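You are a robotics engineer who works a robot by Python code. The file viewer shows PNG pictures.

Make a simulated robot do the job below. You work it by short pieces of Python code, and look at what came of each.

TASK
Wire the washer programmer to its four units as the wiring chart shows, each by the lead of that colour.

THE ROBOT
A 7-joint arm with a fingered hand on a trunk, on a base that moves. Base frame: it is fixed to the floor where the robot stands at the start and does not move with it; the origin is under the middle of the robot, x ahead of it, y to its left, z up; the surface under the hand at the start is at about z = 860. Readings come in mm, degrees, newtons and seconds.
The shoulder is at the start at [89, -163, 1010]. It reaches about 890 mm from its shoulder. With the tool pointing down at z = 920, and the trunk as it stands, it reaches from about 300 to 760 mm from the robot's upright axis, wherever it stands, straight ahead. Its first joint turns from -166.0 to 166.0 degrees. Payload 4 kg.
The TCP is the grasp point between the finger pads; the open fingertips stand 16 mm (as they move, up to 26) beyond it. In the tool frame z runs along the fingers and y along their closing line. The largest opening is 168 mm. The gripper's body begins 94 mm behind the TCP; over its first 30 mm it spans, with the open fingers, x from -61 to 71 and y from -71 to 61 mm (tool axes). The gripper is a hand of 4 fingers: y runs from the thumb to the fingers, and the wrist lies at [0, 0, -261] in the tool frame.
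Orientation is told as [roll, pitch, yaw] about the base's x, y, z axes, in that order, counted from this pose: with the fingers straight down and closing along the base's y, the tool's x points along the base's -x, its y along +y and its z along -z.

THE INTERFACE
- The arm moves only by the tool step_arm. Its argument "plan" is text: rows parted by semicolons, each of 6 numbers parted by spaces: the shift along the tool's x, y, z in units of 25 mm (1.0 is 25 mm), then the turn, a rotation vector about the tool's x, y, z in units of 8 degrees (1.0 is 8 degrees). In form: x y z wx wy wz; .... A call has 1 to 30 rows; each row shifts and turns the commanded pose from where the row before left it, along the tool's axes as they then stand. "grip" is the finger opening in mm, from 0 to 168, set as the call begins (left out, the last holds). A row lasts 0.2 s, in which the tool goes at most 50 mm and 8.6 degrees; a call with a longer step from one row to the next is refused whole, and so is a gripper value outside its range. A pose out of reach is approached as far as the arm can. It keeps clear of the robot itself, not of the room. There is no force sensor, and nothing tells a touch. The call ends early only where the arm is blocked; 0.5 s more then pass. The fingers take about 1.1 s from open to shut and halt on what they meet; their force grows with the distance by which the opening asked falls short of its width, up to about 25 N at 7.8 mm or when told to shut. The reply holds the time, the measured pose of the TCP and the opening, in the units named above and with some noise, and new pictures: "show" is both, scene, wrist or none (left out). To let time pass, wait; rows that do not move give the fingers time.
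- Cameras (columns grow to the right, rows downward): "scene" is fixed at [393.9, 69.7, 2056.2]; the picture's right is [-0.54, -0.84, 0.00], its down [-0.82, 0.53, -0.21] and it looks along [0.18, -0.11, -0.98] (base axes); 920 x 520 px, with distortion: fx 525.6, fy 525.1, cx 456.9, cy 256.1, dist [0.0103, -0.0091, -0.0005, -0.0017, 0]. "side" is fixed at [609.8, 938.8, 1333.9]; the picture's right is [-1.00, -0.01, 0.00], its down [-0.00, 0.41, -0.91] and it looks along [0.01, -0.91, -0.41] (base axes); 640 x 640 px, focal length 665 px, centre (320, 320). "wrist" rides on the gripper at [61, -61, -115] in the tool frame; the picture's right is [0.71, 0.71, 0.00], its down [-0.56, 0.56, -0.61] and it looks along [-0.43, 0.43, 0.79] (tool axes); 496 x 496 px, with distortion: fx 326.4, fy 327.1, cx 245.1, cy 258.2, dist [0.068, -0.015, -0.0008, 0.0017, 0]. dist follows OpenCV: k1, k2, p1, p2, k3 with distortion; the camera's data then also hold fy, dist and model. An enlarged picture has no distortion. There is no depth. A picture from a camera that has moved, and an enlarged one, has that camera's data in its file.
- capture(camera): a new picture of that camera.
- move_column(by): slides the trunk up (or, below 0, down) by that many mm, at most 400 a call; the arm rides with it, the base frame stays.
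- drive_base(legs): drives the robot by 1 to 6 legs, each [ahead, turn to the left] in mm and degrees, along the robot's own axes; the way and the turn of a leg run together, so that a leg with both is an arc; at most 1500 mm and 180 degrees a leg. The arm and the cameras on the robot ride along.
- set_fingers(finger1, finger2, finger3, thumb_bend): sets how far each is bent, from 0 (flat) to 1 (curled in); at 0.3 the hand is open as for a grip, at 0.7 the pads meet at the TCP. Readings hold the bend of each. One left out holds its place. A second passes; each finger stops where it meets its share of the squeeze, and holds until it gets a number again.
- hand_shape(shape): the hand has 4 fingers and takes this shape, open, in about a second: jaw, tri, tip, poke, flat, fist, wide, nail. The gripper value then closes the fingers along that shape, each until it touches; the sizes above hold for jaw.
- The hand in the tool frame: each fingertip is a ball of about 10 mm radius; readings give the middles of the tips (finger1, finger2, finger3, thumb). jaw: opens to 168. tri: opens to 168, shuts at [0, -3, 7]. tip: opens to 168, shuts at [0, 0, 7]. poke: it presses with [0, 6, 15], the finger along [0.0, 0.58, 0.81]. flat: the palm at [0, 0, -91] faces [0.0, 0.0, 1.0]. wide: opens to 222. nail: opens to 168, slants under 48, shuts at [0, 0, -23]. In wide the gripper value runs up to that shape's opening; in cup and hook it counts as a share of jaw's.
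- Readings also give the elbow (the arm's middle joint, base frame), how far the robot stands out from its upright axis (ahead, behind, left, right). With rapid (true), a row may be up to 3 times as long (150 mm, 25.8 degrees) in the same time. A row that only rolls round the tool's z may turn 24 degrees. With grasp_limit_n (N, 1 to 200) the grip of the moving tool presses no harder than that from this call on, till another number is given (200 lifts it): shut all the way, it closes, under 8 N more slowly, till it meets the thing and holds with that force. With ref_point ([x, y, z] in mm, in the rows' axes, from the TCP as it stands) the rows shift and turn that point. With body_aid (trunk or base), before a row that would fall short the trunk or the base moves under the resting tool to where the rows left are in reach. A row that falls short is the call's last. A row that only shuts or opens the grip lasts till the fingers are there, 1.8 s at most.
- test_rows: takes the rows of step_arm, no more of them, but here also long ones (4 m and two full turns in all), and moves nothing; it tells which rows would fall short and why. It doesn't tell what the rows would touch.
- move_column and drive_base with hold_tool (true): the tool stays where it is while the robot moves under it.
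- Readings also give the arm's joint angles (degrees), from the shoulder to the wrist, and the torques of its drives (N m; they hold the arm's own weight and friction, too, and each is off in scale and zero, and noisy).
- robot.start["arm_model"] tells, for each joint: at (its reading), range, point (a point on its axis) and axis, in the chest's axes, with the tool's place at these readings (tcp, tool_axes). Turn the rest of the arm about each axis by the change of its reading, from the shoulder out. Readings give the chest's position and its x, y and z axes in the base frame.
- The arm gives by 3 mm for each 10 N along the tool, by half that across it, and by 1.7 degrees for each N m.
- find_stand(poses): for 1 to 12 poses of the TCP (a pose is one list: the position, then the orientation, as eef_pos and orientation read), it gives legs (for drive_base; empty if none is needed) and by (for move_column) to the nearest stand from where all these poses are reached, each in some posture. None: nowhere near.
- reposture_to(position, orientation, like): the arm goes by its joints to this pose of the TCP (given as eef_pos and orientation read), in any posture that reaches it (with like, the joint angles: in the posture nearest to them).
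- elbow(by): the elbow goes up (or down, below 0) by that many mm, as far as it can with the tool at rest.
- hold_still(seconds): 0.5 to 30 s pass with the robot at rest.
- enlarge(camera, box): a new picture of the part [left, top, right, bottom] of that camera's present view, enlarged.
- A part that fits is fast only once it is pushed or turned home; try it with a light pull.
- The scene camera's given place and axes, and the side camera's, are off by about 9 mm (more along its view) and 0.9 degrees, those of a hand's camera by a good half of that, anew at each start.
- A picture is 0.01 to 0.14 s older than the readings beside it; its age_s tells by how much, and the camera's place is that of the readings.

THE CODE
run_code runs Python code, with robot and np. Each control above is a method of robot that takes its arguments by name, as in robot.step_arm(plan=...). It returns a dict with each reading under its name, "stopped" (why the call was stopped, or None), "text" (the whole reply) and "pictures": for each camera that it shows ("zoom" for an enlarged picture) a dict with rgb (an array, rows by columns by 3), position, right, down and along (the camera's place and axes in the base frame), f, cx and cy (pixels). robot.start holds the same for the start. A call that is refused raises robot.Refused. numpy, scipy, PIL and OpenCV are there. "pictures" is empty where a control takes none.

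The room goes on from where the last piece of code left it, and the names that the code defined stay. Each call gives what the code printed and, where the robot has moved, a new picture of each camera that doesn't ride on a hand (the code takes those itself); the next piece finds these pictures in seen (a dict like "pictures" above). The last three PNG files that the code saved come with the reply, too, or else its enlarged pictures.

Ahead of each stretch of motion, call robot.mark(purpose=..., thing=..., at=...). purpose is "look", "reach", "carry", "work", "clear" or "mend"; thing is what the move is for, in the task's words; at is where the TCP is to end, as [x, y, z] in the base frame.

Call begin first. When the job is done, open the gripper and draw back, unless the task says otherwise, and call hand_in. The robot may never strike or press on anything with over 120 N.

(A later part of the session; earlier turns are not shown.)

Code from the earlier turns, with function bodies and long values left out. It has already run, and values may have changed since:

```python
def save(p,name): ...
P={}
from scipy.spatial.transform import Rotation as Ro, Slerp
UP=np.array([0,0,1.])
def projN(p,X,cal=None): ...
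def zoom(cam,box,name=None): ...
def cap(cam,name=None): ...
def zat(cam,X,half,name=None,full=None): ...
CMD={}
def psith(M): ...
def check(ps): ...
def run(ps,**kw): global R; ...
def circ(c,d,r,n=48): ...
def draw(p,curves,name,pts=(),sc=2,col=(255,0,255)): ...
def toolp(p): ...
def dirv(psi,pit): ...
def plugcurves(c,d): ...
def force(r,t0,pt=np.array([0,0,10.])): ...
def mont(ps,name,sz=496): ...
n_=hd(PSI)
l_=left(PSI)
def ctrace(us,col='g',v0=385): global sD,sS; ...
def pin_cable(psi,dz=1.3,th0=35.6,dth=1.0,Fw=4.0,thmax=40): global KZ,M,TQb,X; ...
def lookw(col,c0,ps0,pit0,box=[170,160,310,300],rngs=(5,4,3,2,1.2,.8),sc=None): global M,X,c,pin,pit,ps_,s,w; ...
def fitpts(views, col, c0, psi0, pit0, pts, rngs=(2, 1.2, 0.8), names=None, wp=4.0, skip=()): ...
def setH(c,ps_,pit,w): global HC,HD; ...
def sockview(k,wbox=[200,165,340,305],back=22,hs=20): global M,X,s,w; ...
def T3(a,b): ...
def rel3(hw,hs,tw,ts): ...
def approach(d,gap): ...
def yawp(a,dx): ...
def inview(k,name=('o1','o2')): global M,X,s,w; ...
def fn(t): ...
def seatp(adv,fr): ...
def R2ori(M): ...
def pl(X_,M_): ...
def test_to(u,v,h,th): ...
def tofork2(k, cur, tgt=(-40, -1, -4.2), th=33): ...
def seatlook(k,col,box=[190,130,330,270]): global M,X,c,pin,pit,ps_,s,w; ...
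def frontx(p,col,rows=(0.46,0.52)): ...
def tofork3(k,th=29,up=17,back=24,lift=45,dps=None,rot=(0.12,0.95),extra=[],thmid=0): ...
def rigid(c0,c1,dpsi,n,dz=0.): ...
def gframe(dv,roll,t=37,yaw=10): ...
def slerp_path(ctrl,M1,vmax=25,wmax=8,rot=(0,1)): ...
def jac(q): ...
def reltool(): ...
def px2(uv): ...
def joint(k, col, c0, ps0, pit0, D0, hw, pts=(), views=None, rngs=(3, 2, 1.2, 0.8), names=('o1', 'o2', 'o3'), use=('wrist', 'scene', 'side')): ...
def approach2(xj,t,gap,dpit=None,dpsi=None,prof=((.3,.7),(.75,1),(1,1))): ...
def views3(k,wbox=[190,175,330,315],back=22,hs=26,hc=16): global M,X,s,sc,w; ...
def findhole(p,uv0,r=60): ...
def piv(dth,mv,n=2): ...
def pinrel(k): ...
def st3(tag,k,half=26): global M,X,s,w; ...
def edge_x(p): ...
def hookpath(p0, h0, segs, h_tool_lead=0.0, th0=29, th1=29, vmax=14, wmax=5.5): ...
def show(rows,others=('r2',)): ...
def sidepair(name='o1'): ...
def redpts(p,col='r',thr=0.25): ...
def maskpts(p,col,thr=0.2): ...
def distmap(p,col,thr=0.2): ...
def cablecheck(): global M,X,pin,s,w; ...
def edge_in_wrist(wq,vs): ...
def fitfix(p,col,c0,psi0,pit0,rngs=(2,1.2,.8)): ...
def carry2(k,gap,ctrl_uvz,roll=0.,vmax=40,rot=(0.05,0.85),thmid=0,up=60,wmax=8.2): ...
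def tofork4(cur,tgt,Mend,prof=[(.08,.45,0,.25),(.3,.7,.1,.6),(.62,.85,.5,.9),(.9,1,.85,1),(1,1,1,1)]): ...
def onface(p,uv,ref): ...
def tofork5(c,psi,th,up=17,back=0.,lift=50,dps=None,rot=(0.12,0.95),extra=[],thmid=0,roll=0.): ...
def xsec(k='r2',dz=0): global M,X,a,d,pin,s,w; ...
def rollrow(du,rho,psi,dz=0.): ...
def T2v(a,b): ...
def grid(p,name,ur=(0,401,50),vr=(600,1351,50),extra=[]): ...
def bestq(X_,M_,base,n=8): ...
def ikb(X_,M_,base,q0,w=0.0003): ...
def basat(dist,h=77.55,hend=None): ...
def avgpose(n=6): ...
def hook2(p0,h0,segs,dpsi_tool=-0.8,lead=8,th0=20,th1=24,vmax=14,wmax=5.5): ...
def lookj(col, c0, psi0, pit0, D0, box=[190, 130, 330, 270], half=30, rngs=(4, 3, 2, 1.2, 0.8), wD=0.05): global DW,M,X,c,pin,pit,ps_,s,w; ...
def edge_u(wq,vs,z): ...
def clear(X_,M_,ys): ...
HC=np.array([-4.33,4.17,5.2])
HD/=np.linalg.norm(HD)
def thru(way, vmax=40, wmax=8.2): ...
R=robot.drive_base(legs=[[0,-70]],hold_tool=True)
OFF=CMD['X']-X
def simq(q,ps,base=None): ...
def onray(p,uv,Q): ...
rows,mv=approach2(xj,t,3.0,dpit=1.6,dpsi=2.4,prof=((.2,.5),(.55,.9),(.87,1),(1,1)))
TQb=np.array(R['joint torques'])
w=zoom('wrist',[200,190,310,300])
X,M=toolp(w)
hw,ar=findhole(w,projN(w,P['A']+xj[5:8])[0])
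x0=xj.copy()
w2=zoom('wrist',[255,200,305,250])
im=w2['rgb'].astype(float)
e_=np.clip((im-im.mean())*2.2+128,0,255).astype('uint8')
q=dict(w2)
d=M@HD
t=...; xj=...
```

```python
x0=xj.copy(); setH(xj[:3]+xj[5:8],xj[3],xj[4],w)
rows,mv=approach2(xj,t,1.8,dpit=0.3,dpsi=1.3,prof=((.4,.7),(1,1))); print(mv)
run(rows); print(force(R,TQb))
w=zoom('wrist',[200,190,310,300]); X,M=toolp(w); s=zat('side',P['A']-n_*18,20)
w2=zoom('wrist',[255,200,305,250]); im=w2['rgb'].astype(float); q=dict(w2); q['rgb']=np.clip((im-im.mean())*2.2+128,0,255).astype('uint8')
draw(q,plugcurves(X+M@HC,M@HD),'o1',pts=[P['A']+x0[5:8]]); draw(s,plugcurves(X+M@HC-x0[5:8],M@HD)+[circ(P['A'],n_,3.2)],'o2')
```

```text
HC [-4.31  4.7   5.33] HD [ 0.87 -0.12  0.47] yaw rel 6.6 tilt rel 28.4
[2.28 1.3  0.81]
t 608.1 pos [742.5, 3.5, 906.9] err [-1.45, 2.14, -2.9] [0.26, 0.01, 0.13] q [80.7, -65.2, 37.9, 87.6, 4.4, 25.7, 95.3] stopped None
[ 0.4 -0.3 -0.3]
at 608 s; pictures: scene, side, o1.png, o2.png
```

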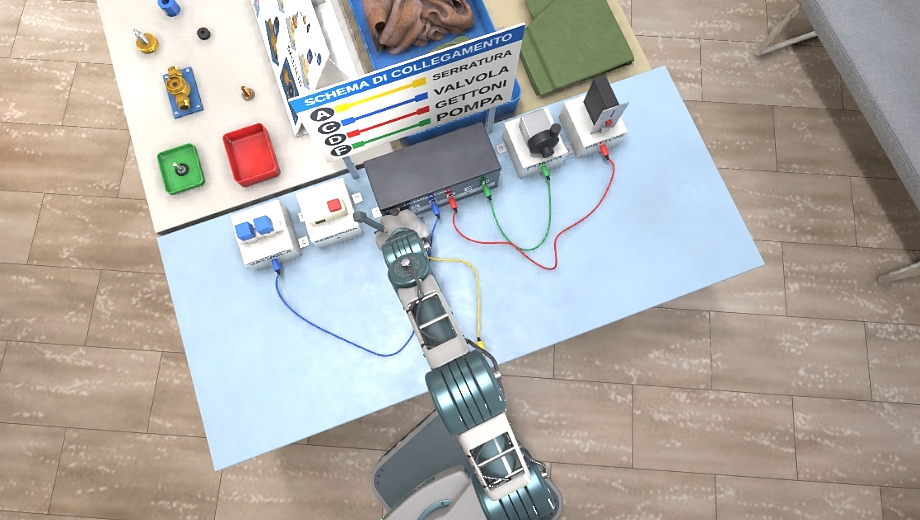

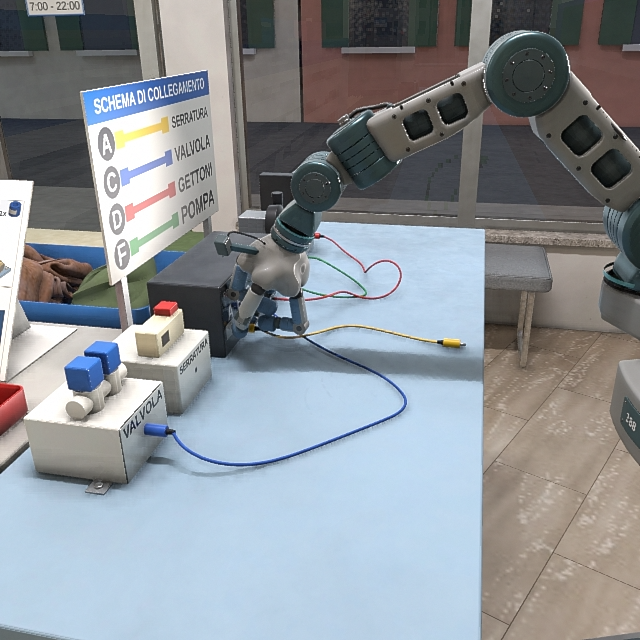

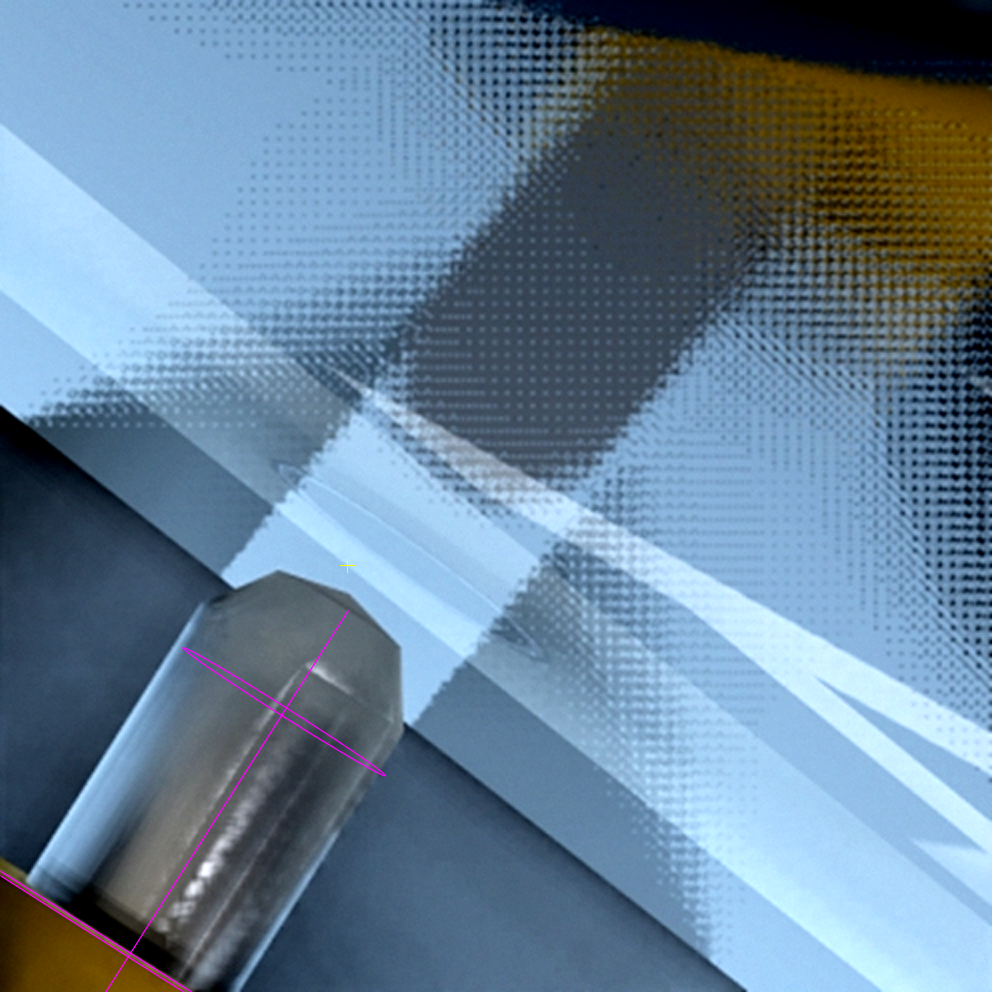

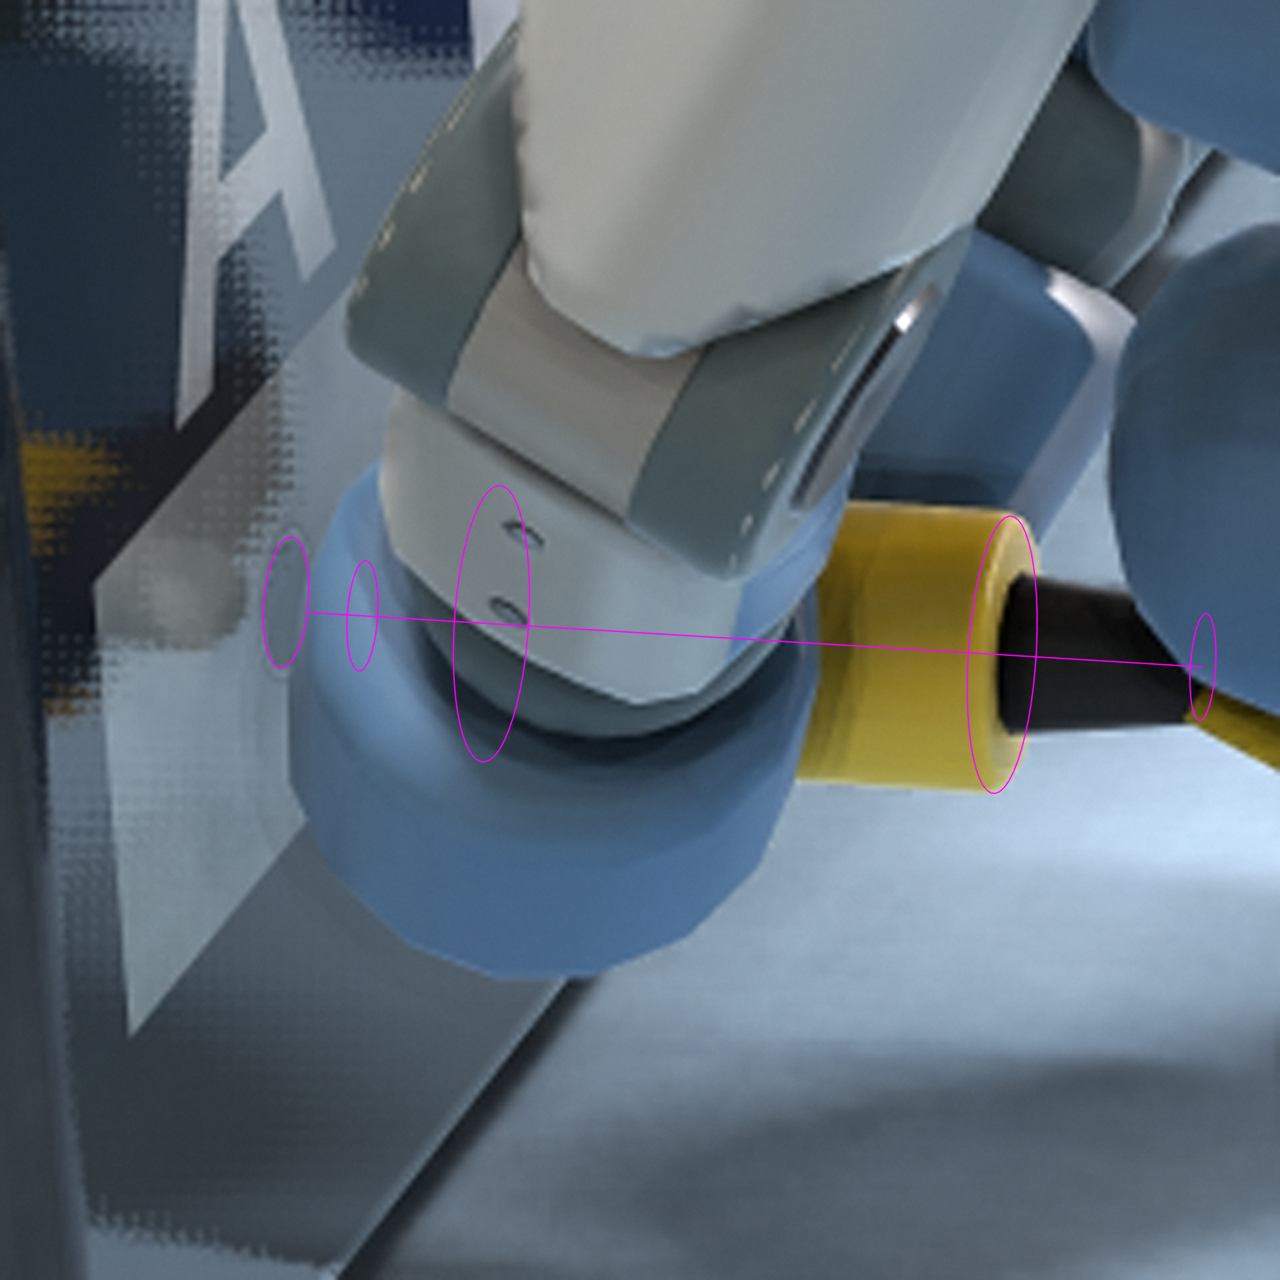

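```python
cv_=lambda uv:((255+(uv[0]+.5)/19.84-200)*9.018-.5,(200+(uv[1]+.5)/19.84-190)*9.018-.5)
d=M@HD; xj,t=joint('A','y',X+M@HC-x0[5:8],np.degrees(np.arctan2(d[1],d[0])),np.degrees(np.arcsin(d[2])),x0[5:8],cv_((412,562)),pts=[('wrist',22.4,cv_((345,600))),('side',-12.8,(1005,654))],use=('wrist','side'),names=None)
print(M.T@(xj[:3]+xj[5:8]-X),M.T@dirv(xj[3],xj[4]))
```

```text
[('wrist', 69), ('side', 32)] res 0.07 psi -8.7 pit 0.3 tip-hole -1.67 0.55 -0.11 D [ 1.4 -1.  -1.4]
[-4.32  4.71  5.36] [ 0.87 -0.11  0.47]
at 608 s; pictures: none, as the robot has not moved
```

```python
seq=[];seqs=[]; st3('before','A',20)
X0=CMD['X'].copy()
run([(X0+n_*a_+l_*b_+UP*.1,CMD['M']) for a_,b_ in [(1.2,-.45),(3.2,-.5),(5.2,-.5),(6.8,-.5)]])
st3('in','A',20); mont(seqs[-2:],'o2',800)
w2=zoom('wrist',[235,200,305,270]); save(w2,'o1.png')
```

```text
before 608.1 pinch rel socket (wrist frame) -17.3 2.9 -1.0 [-0.5, 19.2, 10.5] [0.0, -9.1, 6.2] [ 0.4 -0.3 -0.3]
t 609.3 pos [745.1, 3.2, 907.8] err [-5.38, 3.79, -2.1] [0.16, -0.37, 0.33] q [80.4, -64.9, 38.3, 87.3, 4.5, 25.3, 95.2] stopped None
in 609.3 pinch rel socket (wrist frame) -15.5 3.8 -0.4 [-0.4, 14.4, 8.8] [0.0, -16.3, 8.1] [-10.3   0.6   2. ]
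at 610 s; pictures: scene, side, o2.png, o1.png
```

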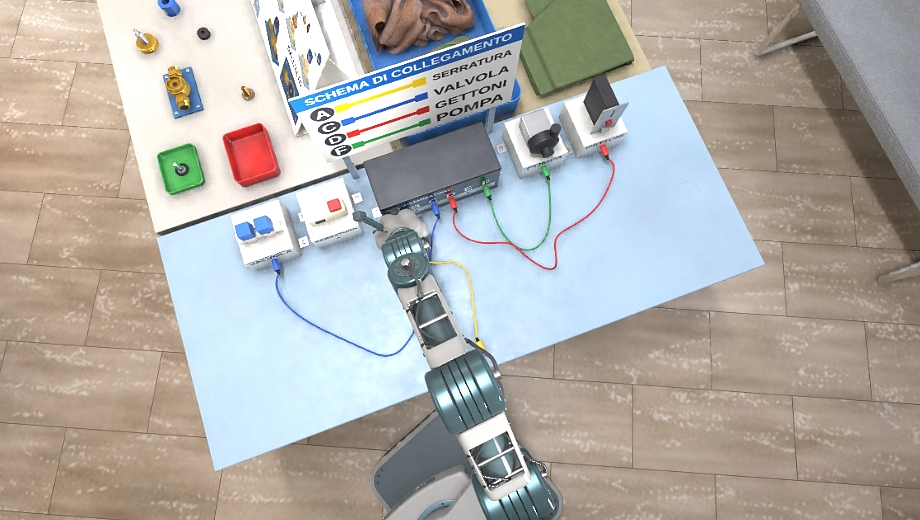

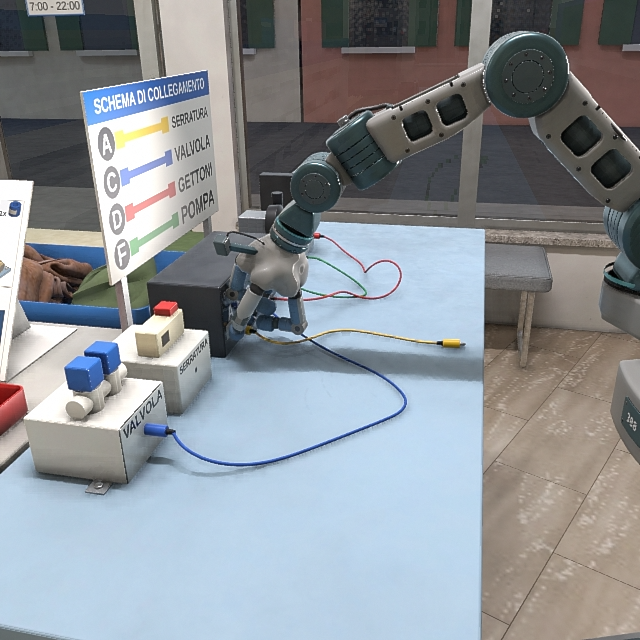

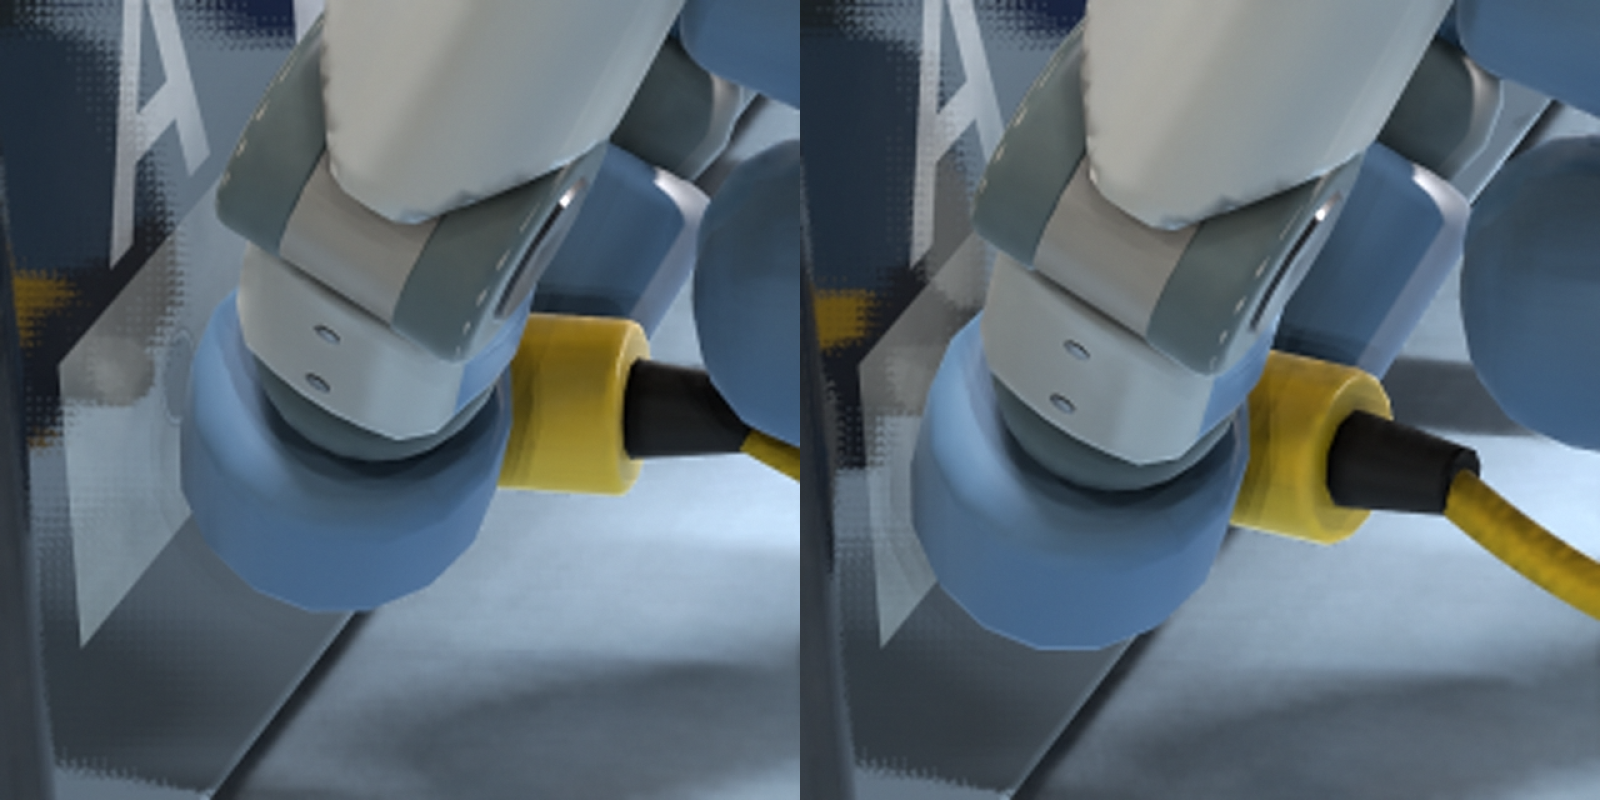

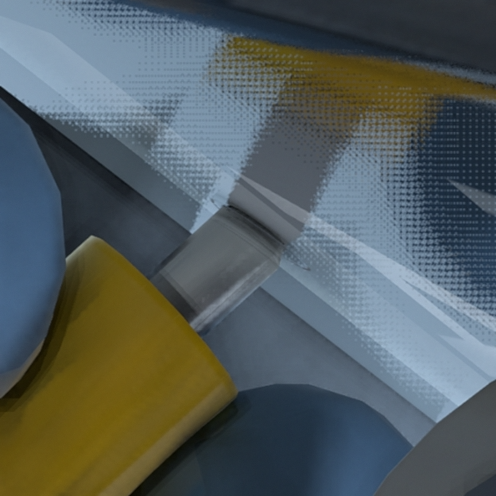

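```python
w=zoom('wrist',[190,190,320,320]); X,M=toolp(w); s=zat('side',P['A']-n_*18,20)
save(cap('wrist'),'o3.png')
x0=xj.copy(); dv=dirv(-28,0); cg=P['A']+n_*2.5-dv*22
for i in range(2):
    xj,t=joint('A','y',cg if i==0 else xj[:3],-28 if i==0 else xj[3],0 if i==0 else xj[4],x0[5:8],None,pts=[('side',-12.8,((1348-800)*1.6,458*1.6))],use=('wrist','side'),names=('o1','o2'),rngs=(4,3,2,1.2,.8))
print(M.T@(xj[:3]+xj[5:8]-X),M.T@dirv(xj[3],xj[4]),psith(M))
save(zat('side',P['A']+UP*30,60),'o3.png')
```

```text
[('wrist', 86), ('side', 32)] res 0.06 psi -25.2 pit 2.5 tip-hole -1.46 6.95 4.27 D [ 1.9 -7.1 -4.4]
[('wrist', 86), ('side', 32)] res 0.06 psi -25.2 pit 2.5 tip-hole -1.95 8.31 4.93 D [ 2.1 -8.5 -5.1]
[-3.86 -1.27  5.57] [0.88 0.17 0.44] (np.float64(-15.190542928918063), np.float64(29.35073248901478))
at 610 s; pictures: o1.png, o2.png, o3.png
```

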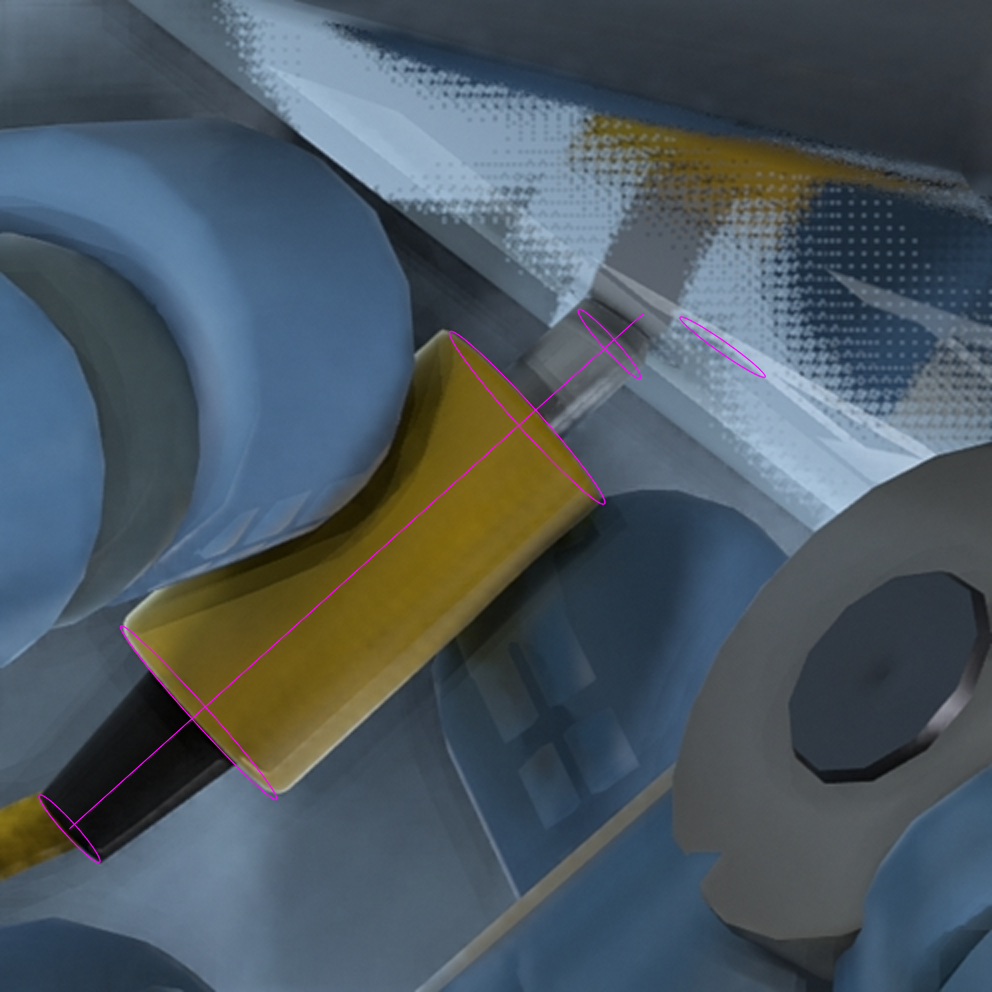

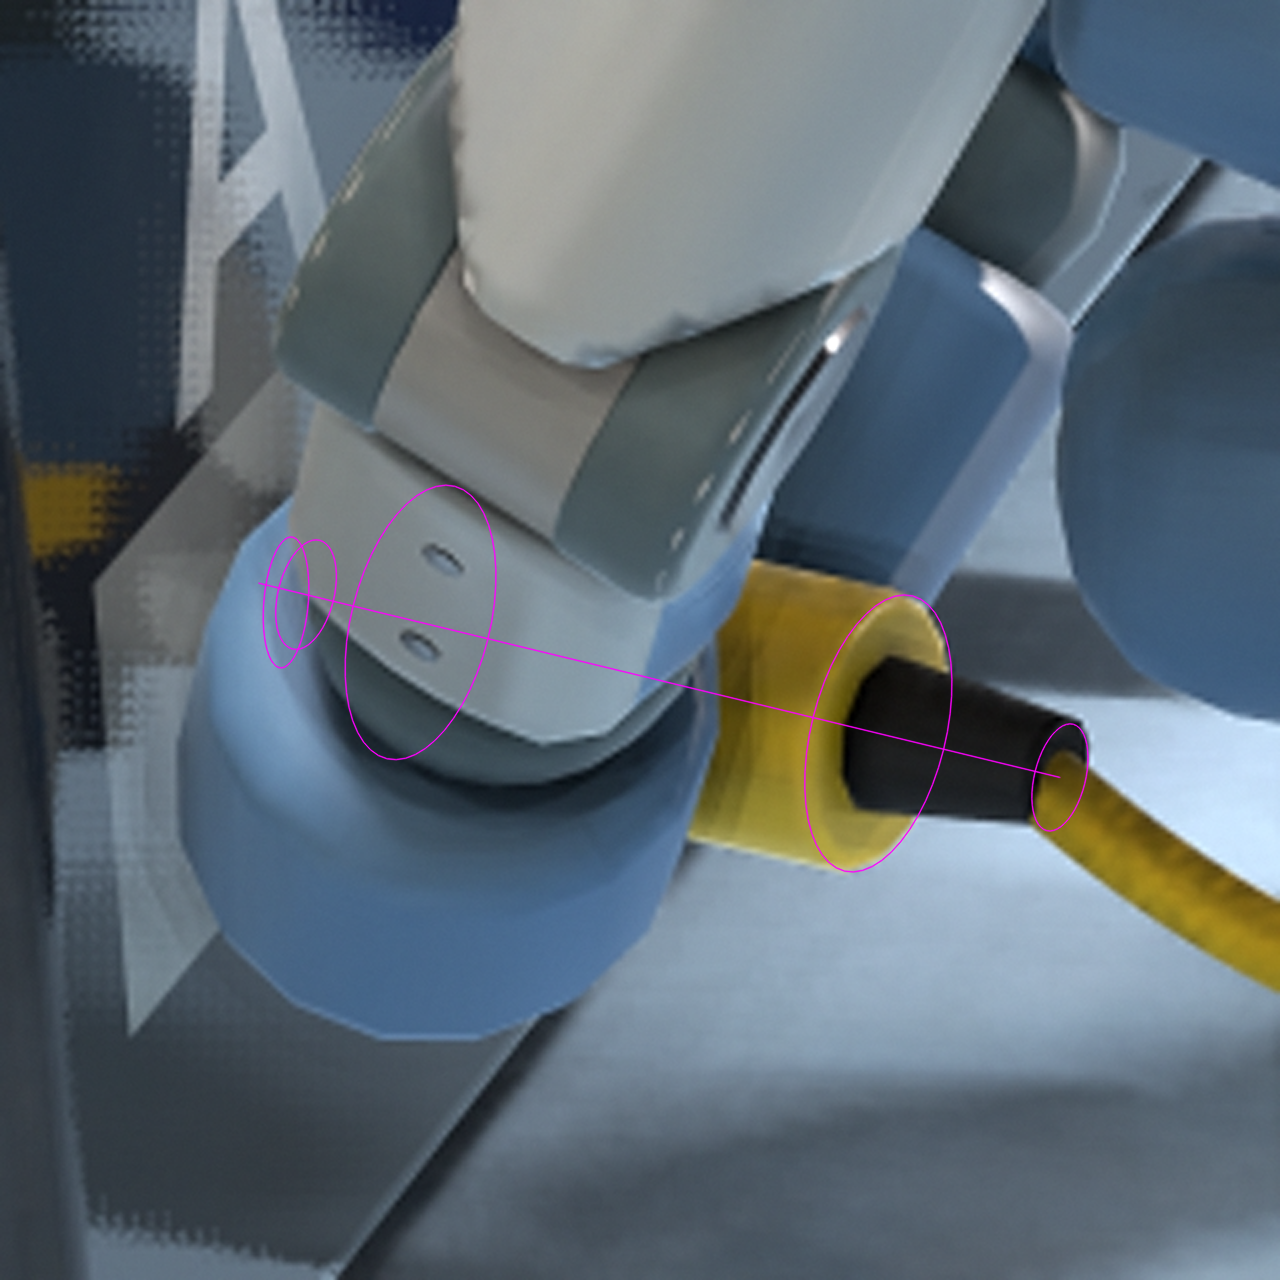

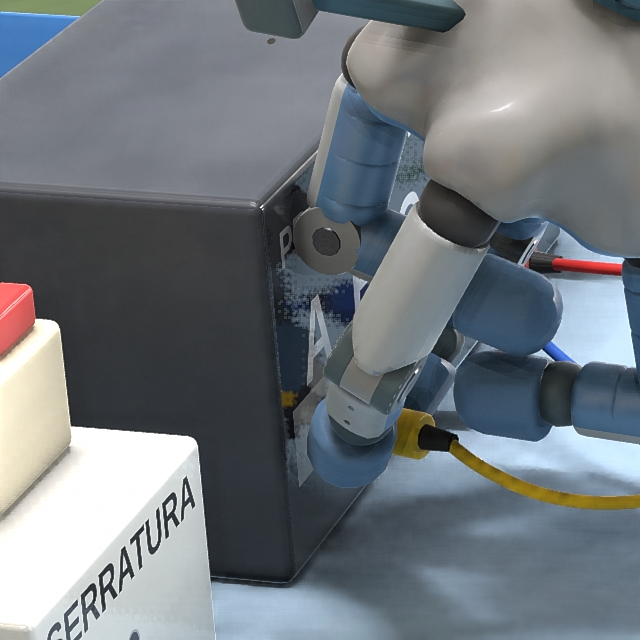

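```python
setH(xj[:3]+xj[5:8],xj[3],xj[4],w)
robot.mark(purpose='mend',thing='realign the yellow plug at socket A',at=(CMD['X']-OFF-n_*6).round().tolist())
def abouttip(steps):
    # steps: (along, left, up, pitch up, yaw ccw) from the commanded pose, turning about the pin tip
    tipt=HC+HD*22; X0,M0=CMD['X'].copy(),CMD['M'].copy(); tip=X0+M0@tipt; out=[]
    for a_,b_,c_,p_,y_ in steps:
        Mi=(Ro.from_rotvec(-l_*np.radians(p_))*Ro.from_rotvec(UP*np.radians(y_))).as_matrix()@M0
        out.append((tip+n_*a_+l_*b_+UP*c_-Mi@tipt,Mi))
    return out
rows=abouttip([(-3,0,0,1,0),(-5.2,0,0,3,0),(-6,0,0,4.3,0)]); print([np.round(psith(m),1) for _,m in rows])
run(rows); st3('eased','A',20); mont(seqs[-2:],'o2',800)
w=zoom('wrist',[190,190,320,320]); X,M=toolp(w); draw(w,plugcurves(X+M@HC,M@HD),'o1')
```

```text
HC [-3.86 -1.27  5.57] HD [0.88 0.17 0.44] yaw rel -10.0 tilt rel 26.8
[array([-15.3,  30.1]), array([-15.3,  32.1]), array([-15.3,  33.4])]
t 610.7 pos [743.6, 3.3, 906.0] err [-0.65, 2.52, -2.32] [-0.05, -0.01, 0.18] q [83.1, -68.3, 37.3, 91.6, 5.1, 18.0, 95.9] stopped None
eased 610.7 pinch rel socket (wrist frame) -16.8 3.2 -2.8 [-0.4, 14.4, 8.8] [0.4, -16.0, 7.1] [-0.2 -0.2  0.3]
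at 611 s; pictures: scene, side, o2.png, o1.png
```

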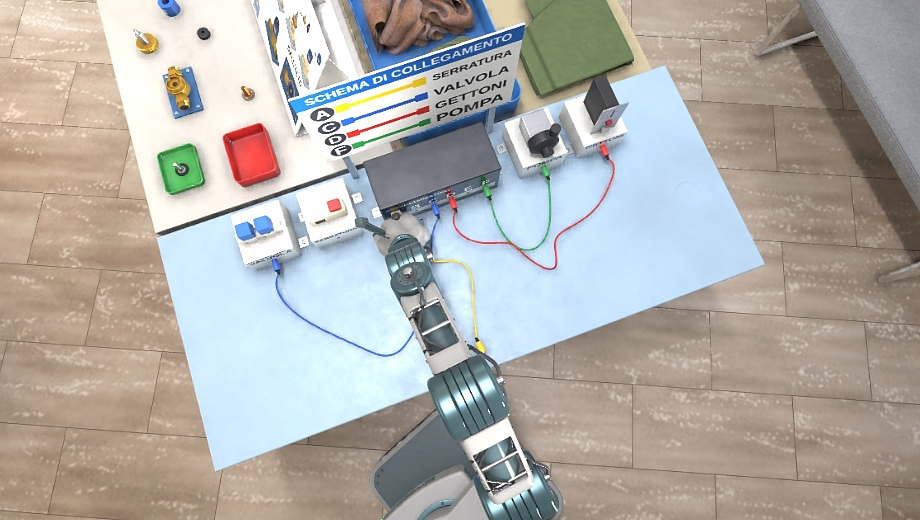

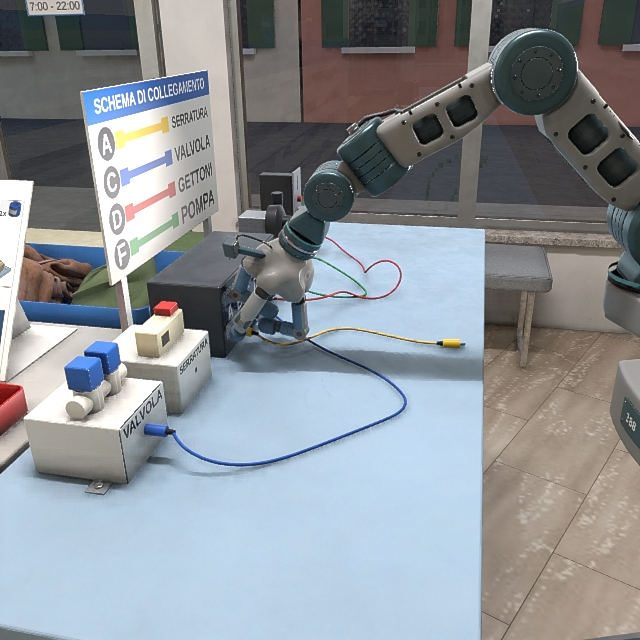

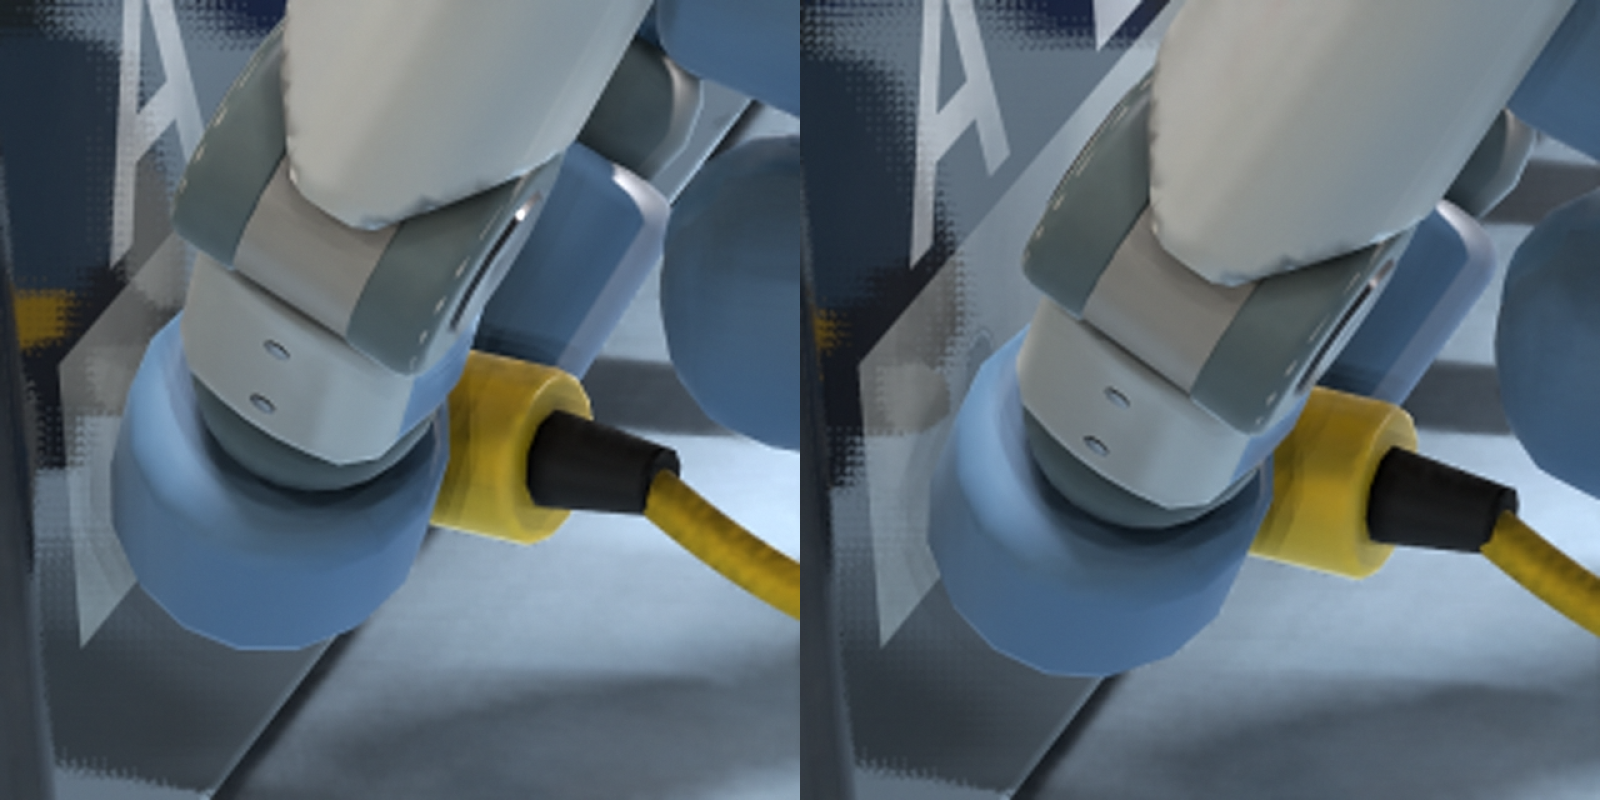

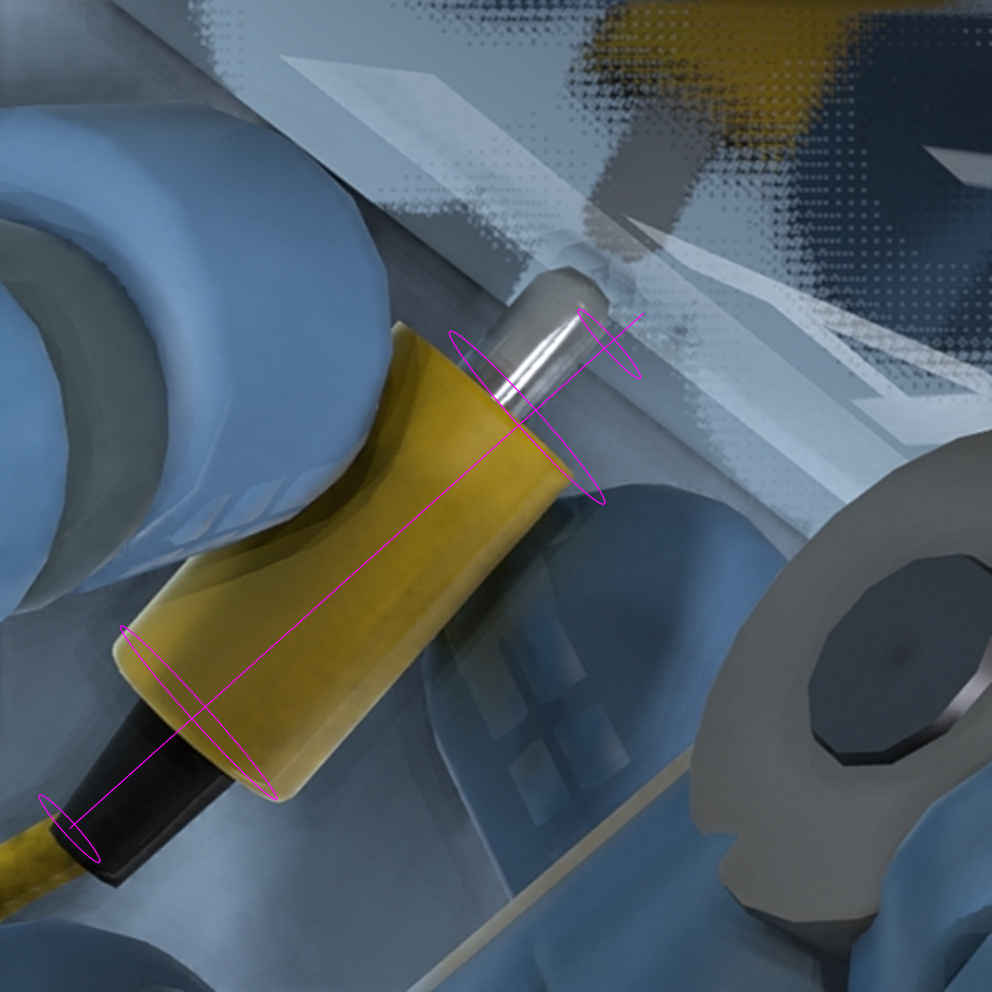

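```python
w2=zoom('wrist',[245,205,295,255]); im=w2['rgb'].astype(float); q=dict(w2); q['rgb']=np.clip((im-im.mean())*2.2+128,0,255).astype('uint8'); draw(q,[],'o3')
s=zat('side',P['A']-n_*18,20)
D0=np.array([1.4,0,-1.]); dv=dirv(-19,5); cg=X+M@np.array([-4.2,-1.9,5.6])-D0
xj,t=joint('A','y',cg,-19,5,D0,(612,280),pts=[('wrist',22.4,(587,283)),('side',-12.8,((1386-800)*1.6,492*1.6))],use=('wrist','side'),names=('o1','o2'),rngs=(3,2,1.2,.8))
print(M.T@(xj[:3]+xj[5:8]-X),M.T@dirv(xj[3],xj[4]),psith(M))
```

```text
[('wrist', 89), ('side', 29)] res 0.08 psi -19.7 pit 2.8 tip-hole -0.44 -0.74 -3.55 D [1.2 3.4 0.6]
[-4.84 -2.21  5.21] [0.86 0.08 0.51] (np.float64(-15.152730119726213), np.float64(33.289816950584175))
at 611 s; pictures: o3.png, o1.png, o2.png
```

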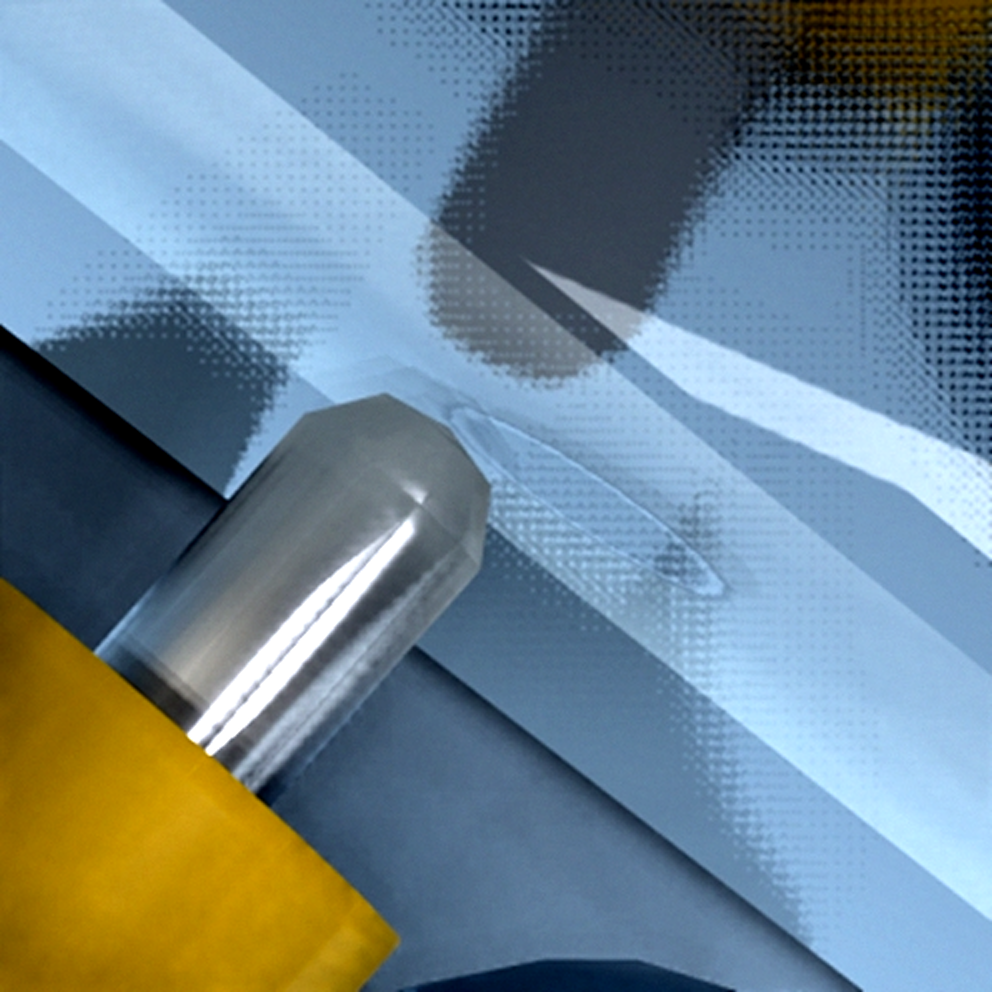

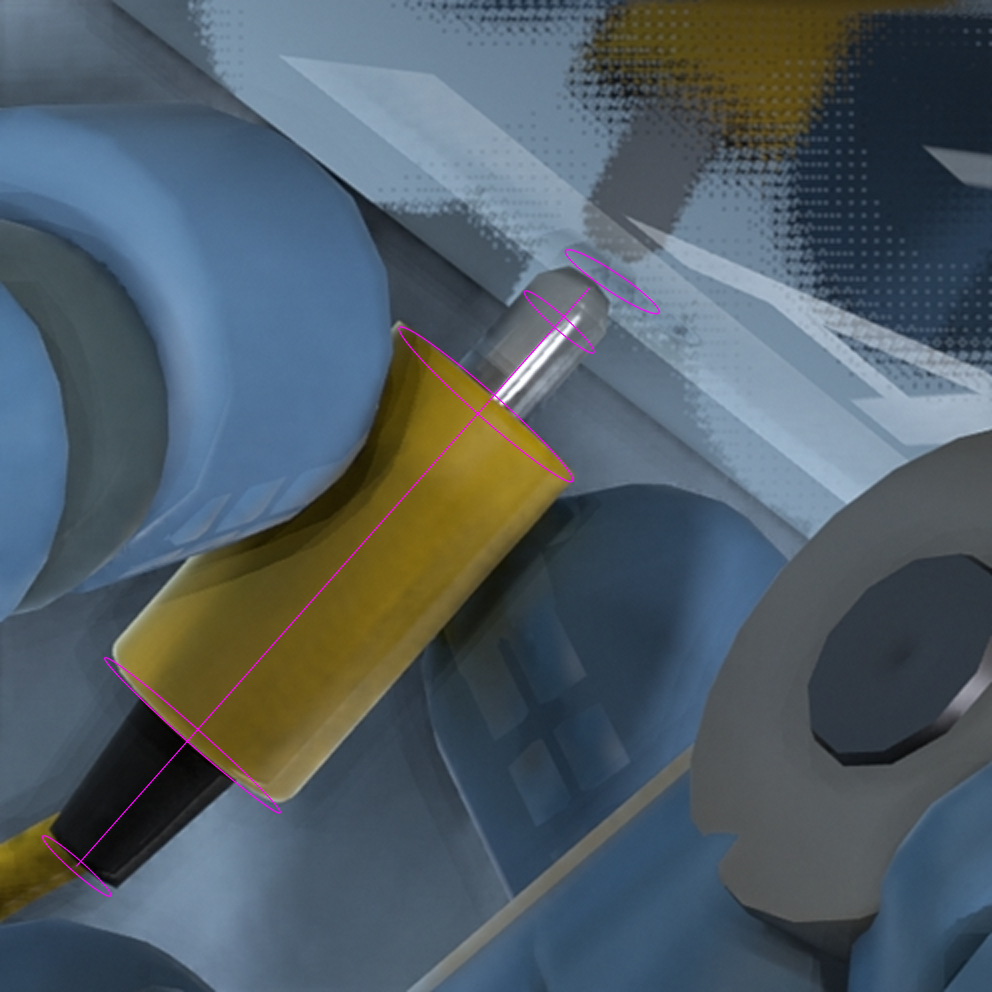

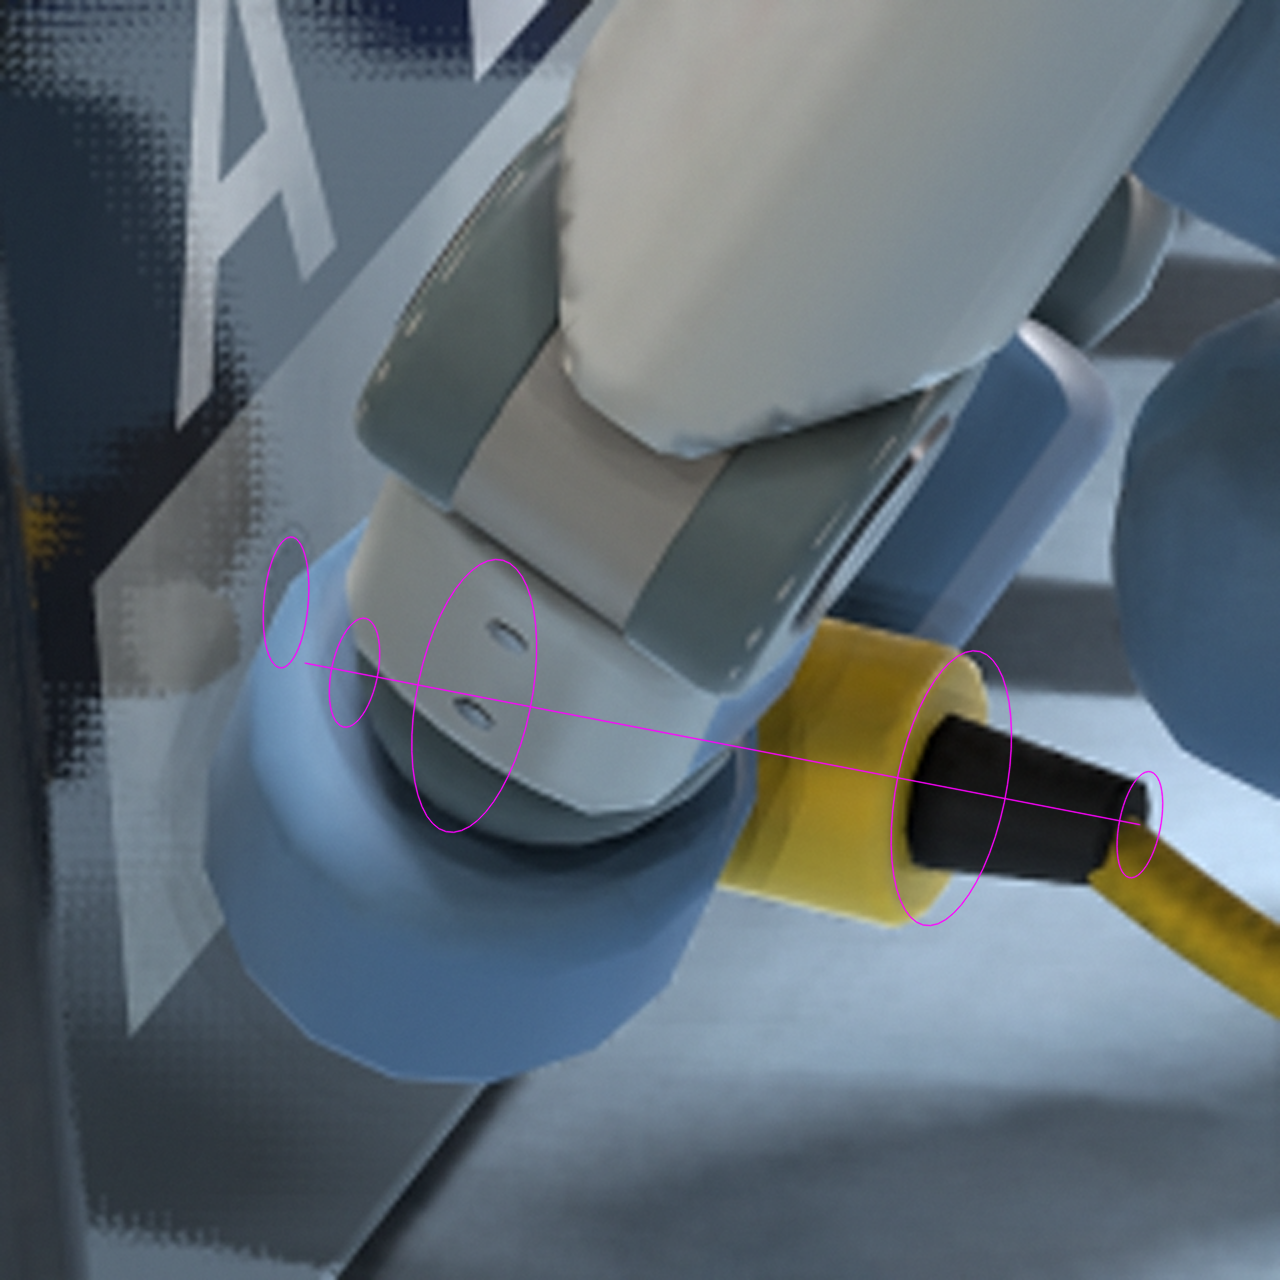

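```python
xj,t=joint('A','y',X+M@np.array([-4.5,-2.1,5.4])-D0,-20,4,D0,(645,306.5),pts=[('wrist',22.4,(588.5,282)),('side',-12.8,(930,786))],use=('wrist','side'),names=('o1','o2'),rngs=(3,2,1.2,.8))
print(M.T@(xj[:3]+xj[5:8]-X),M.T@dirv(xj[3],xj[4]),psith(M))
```

```text
[('wrist', 89), ('side', 32)] res 0.04 psi -19.3 pit 3.6 tip-hole -0.83 3.14 -1.24 D [ 0.8 -0.4 -1.6]
[-4.94 -2.07  5.46] [0.87 0.07 0.49] (np.float64(-15.152730119726213), np.float64(33.289816950584175))
at 611 s; pictures: o1.png, o2.png
```

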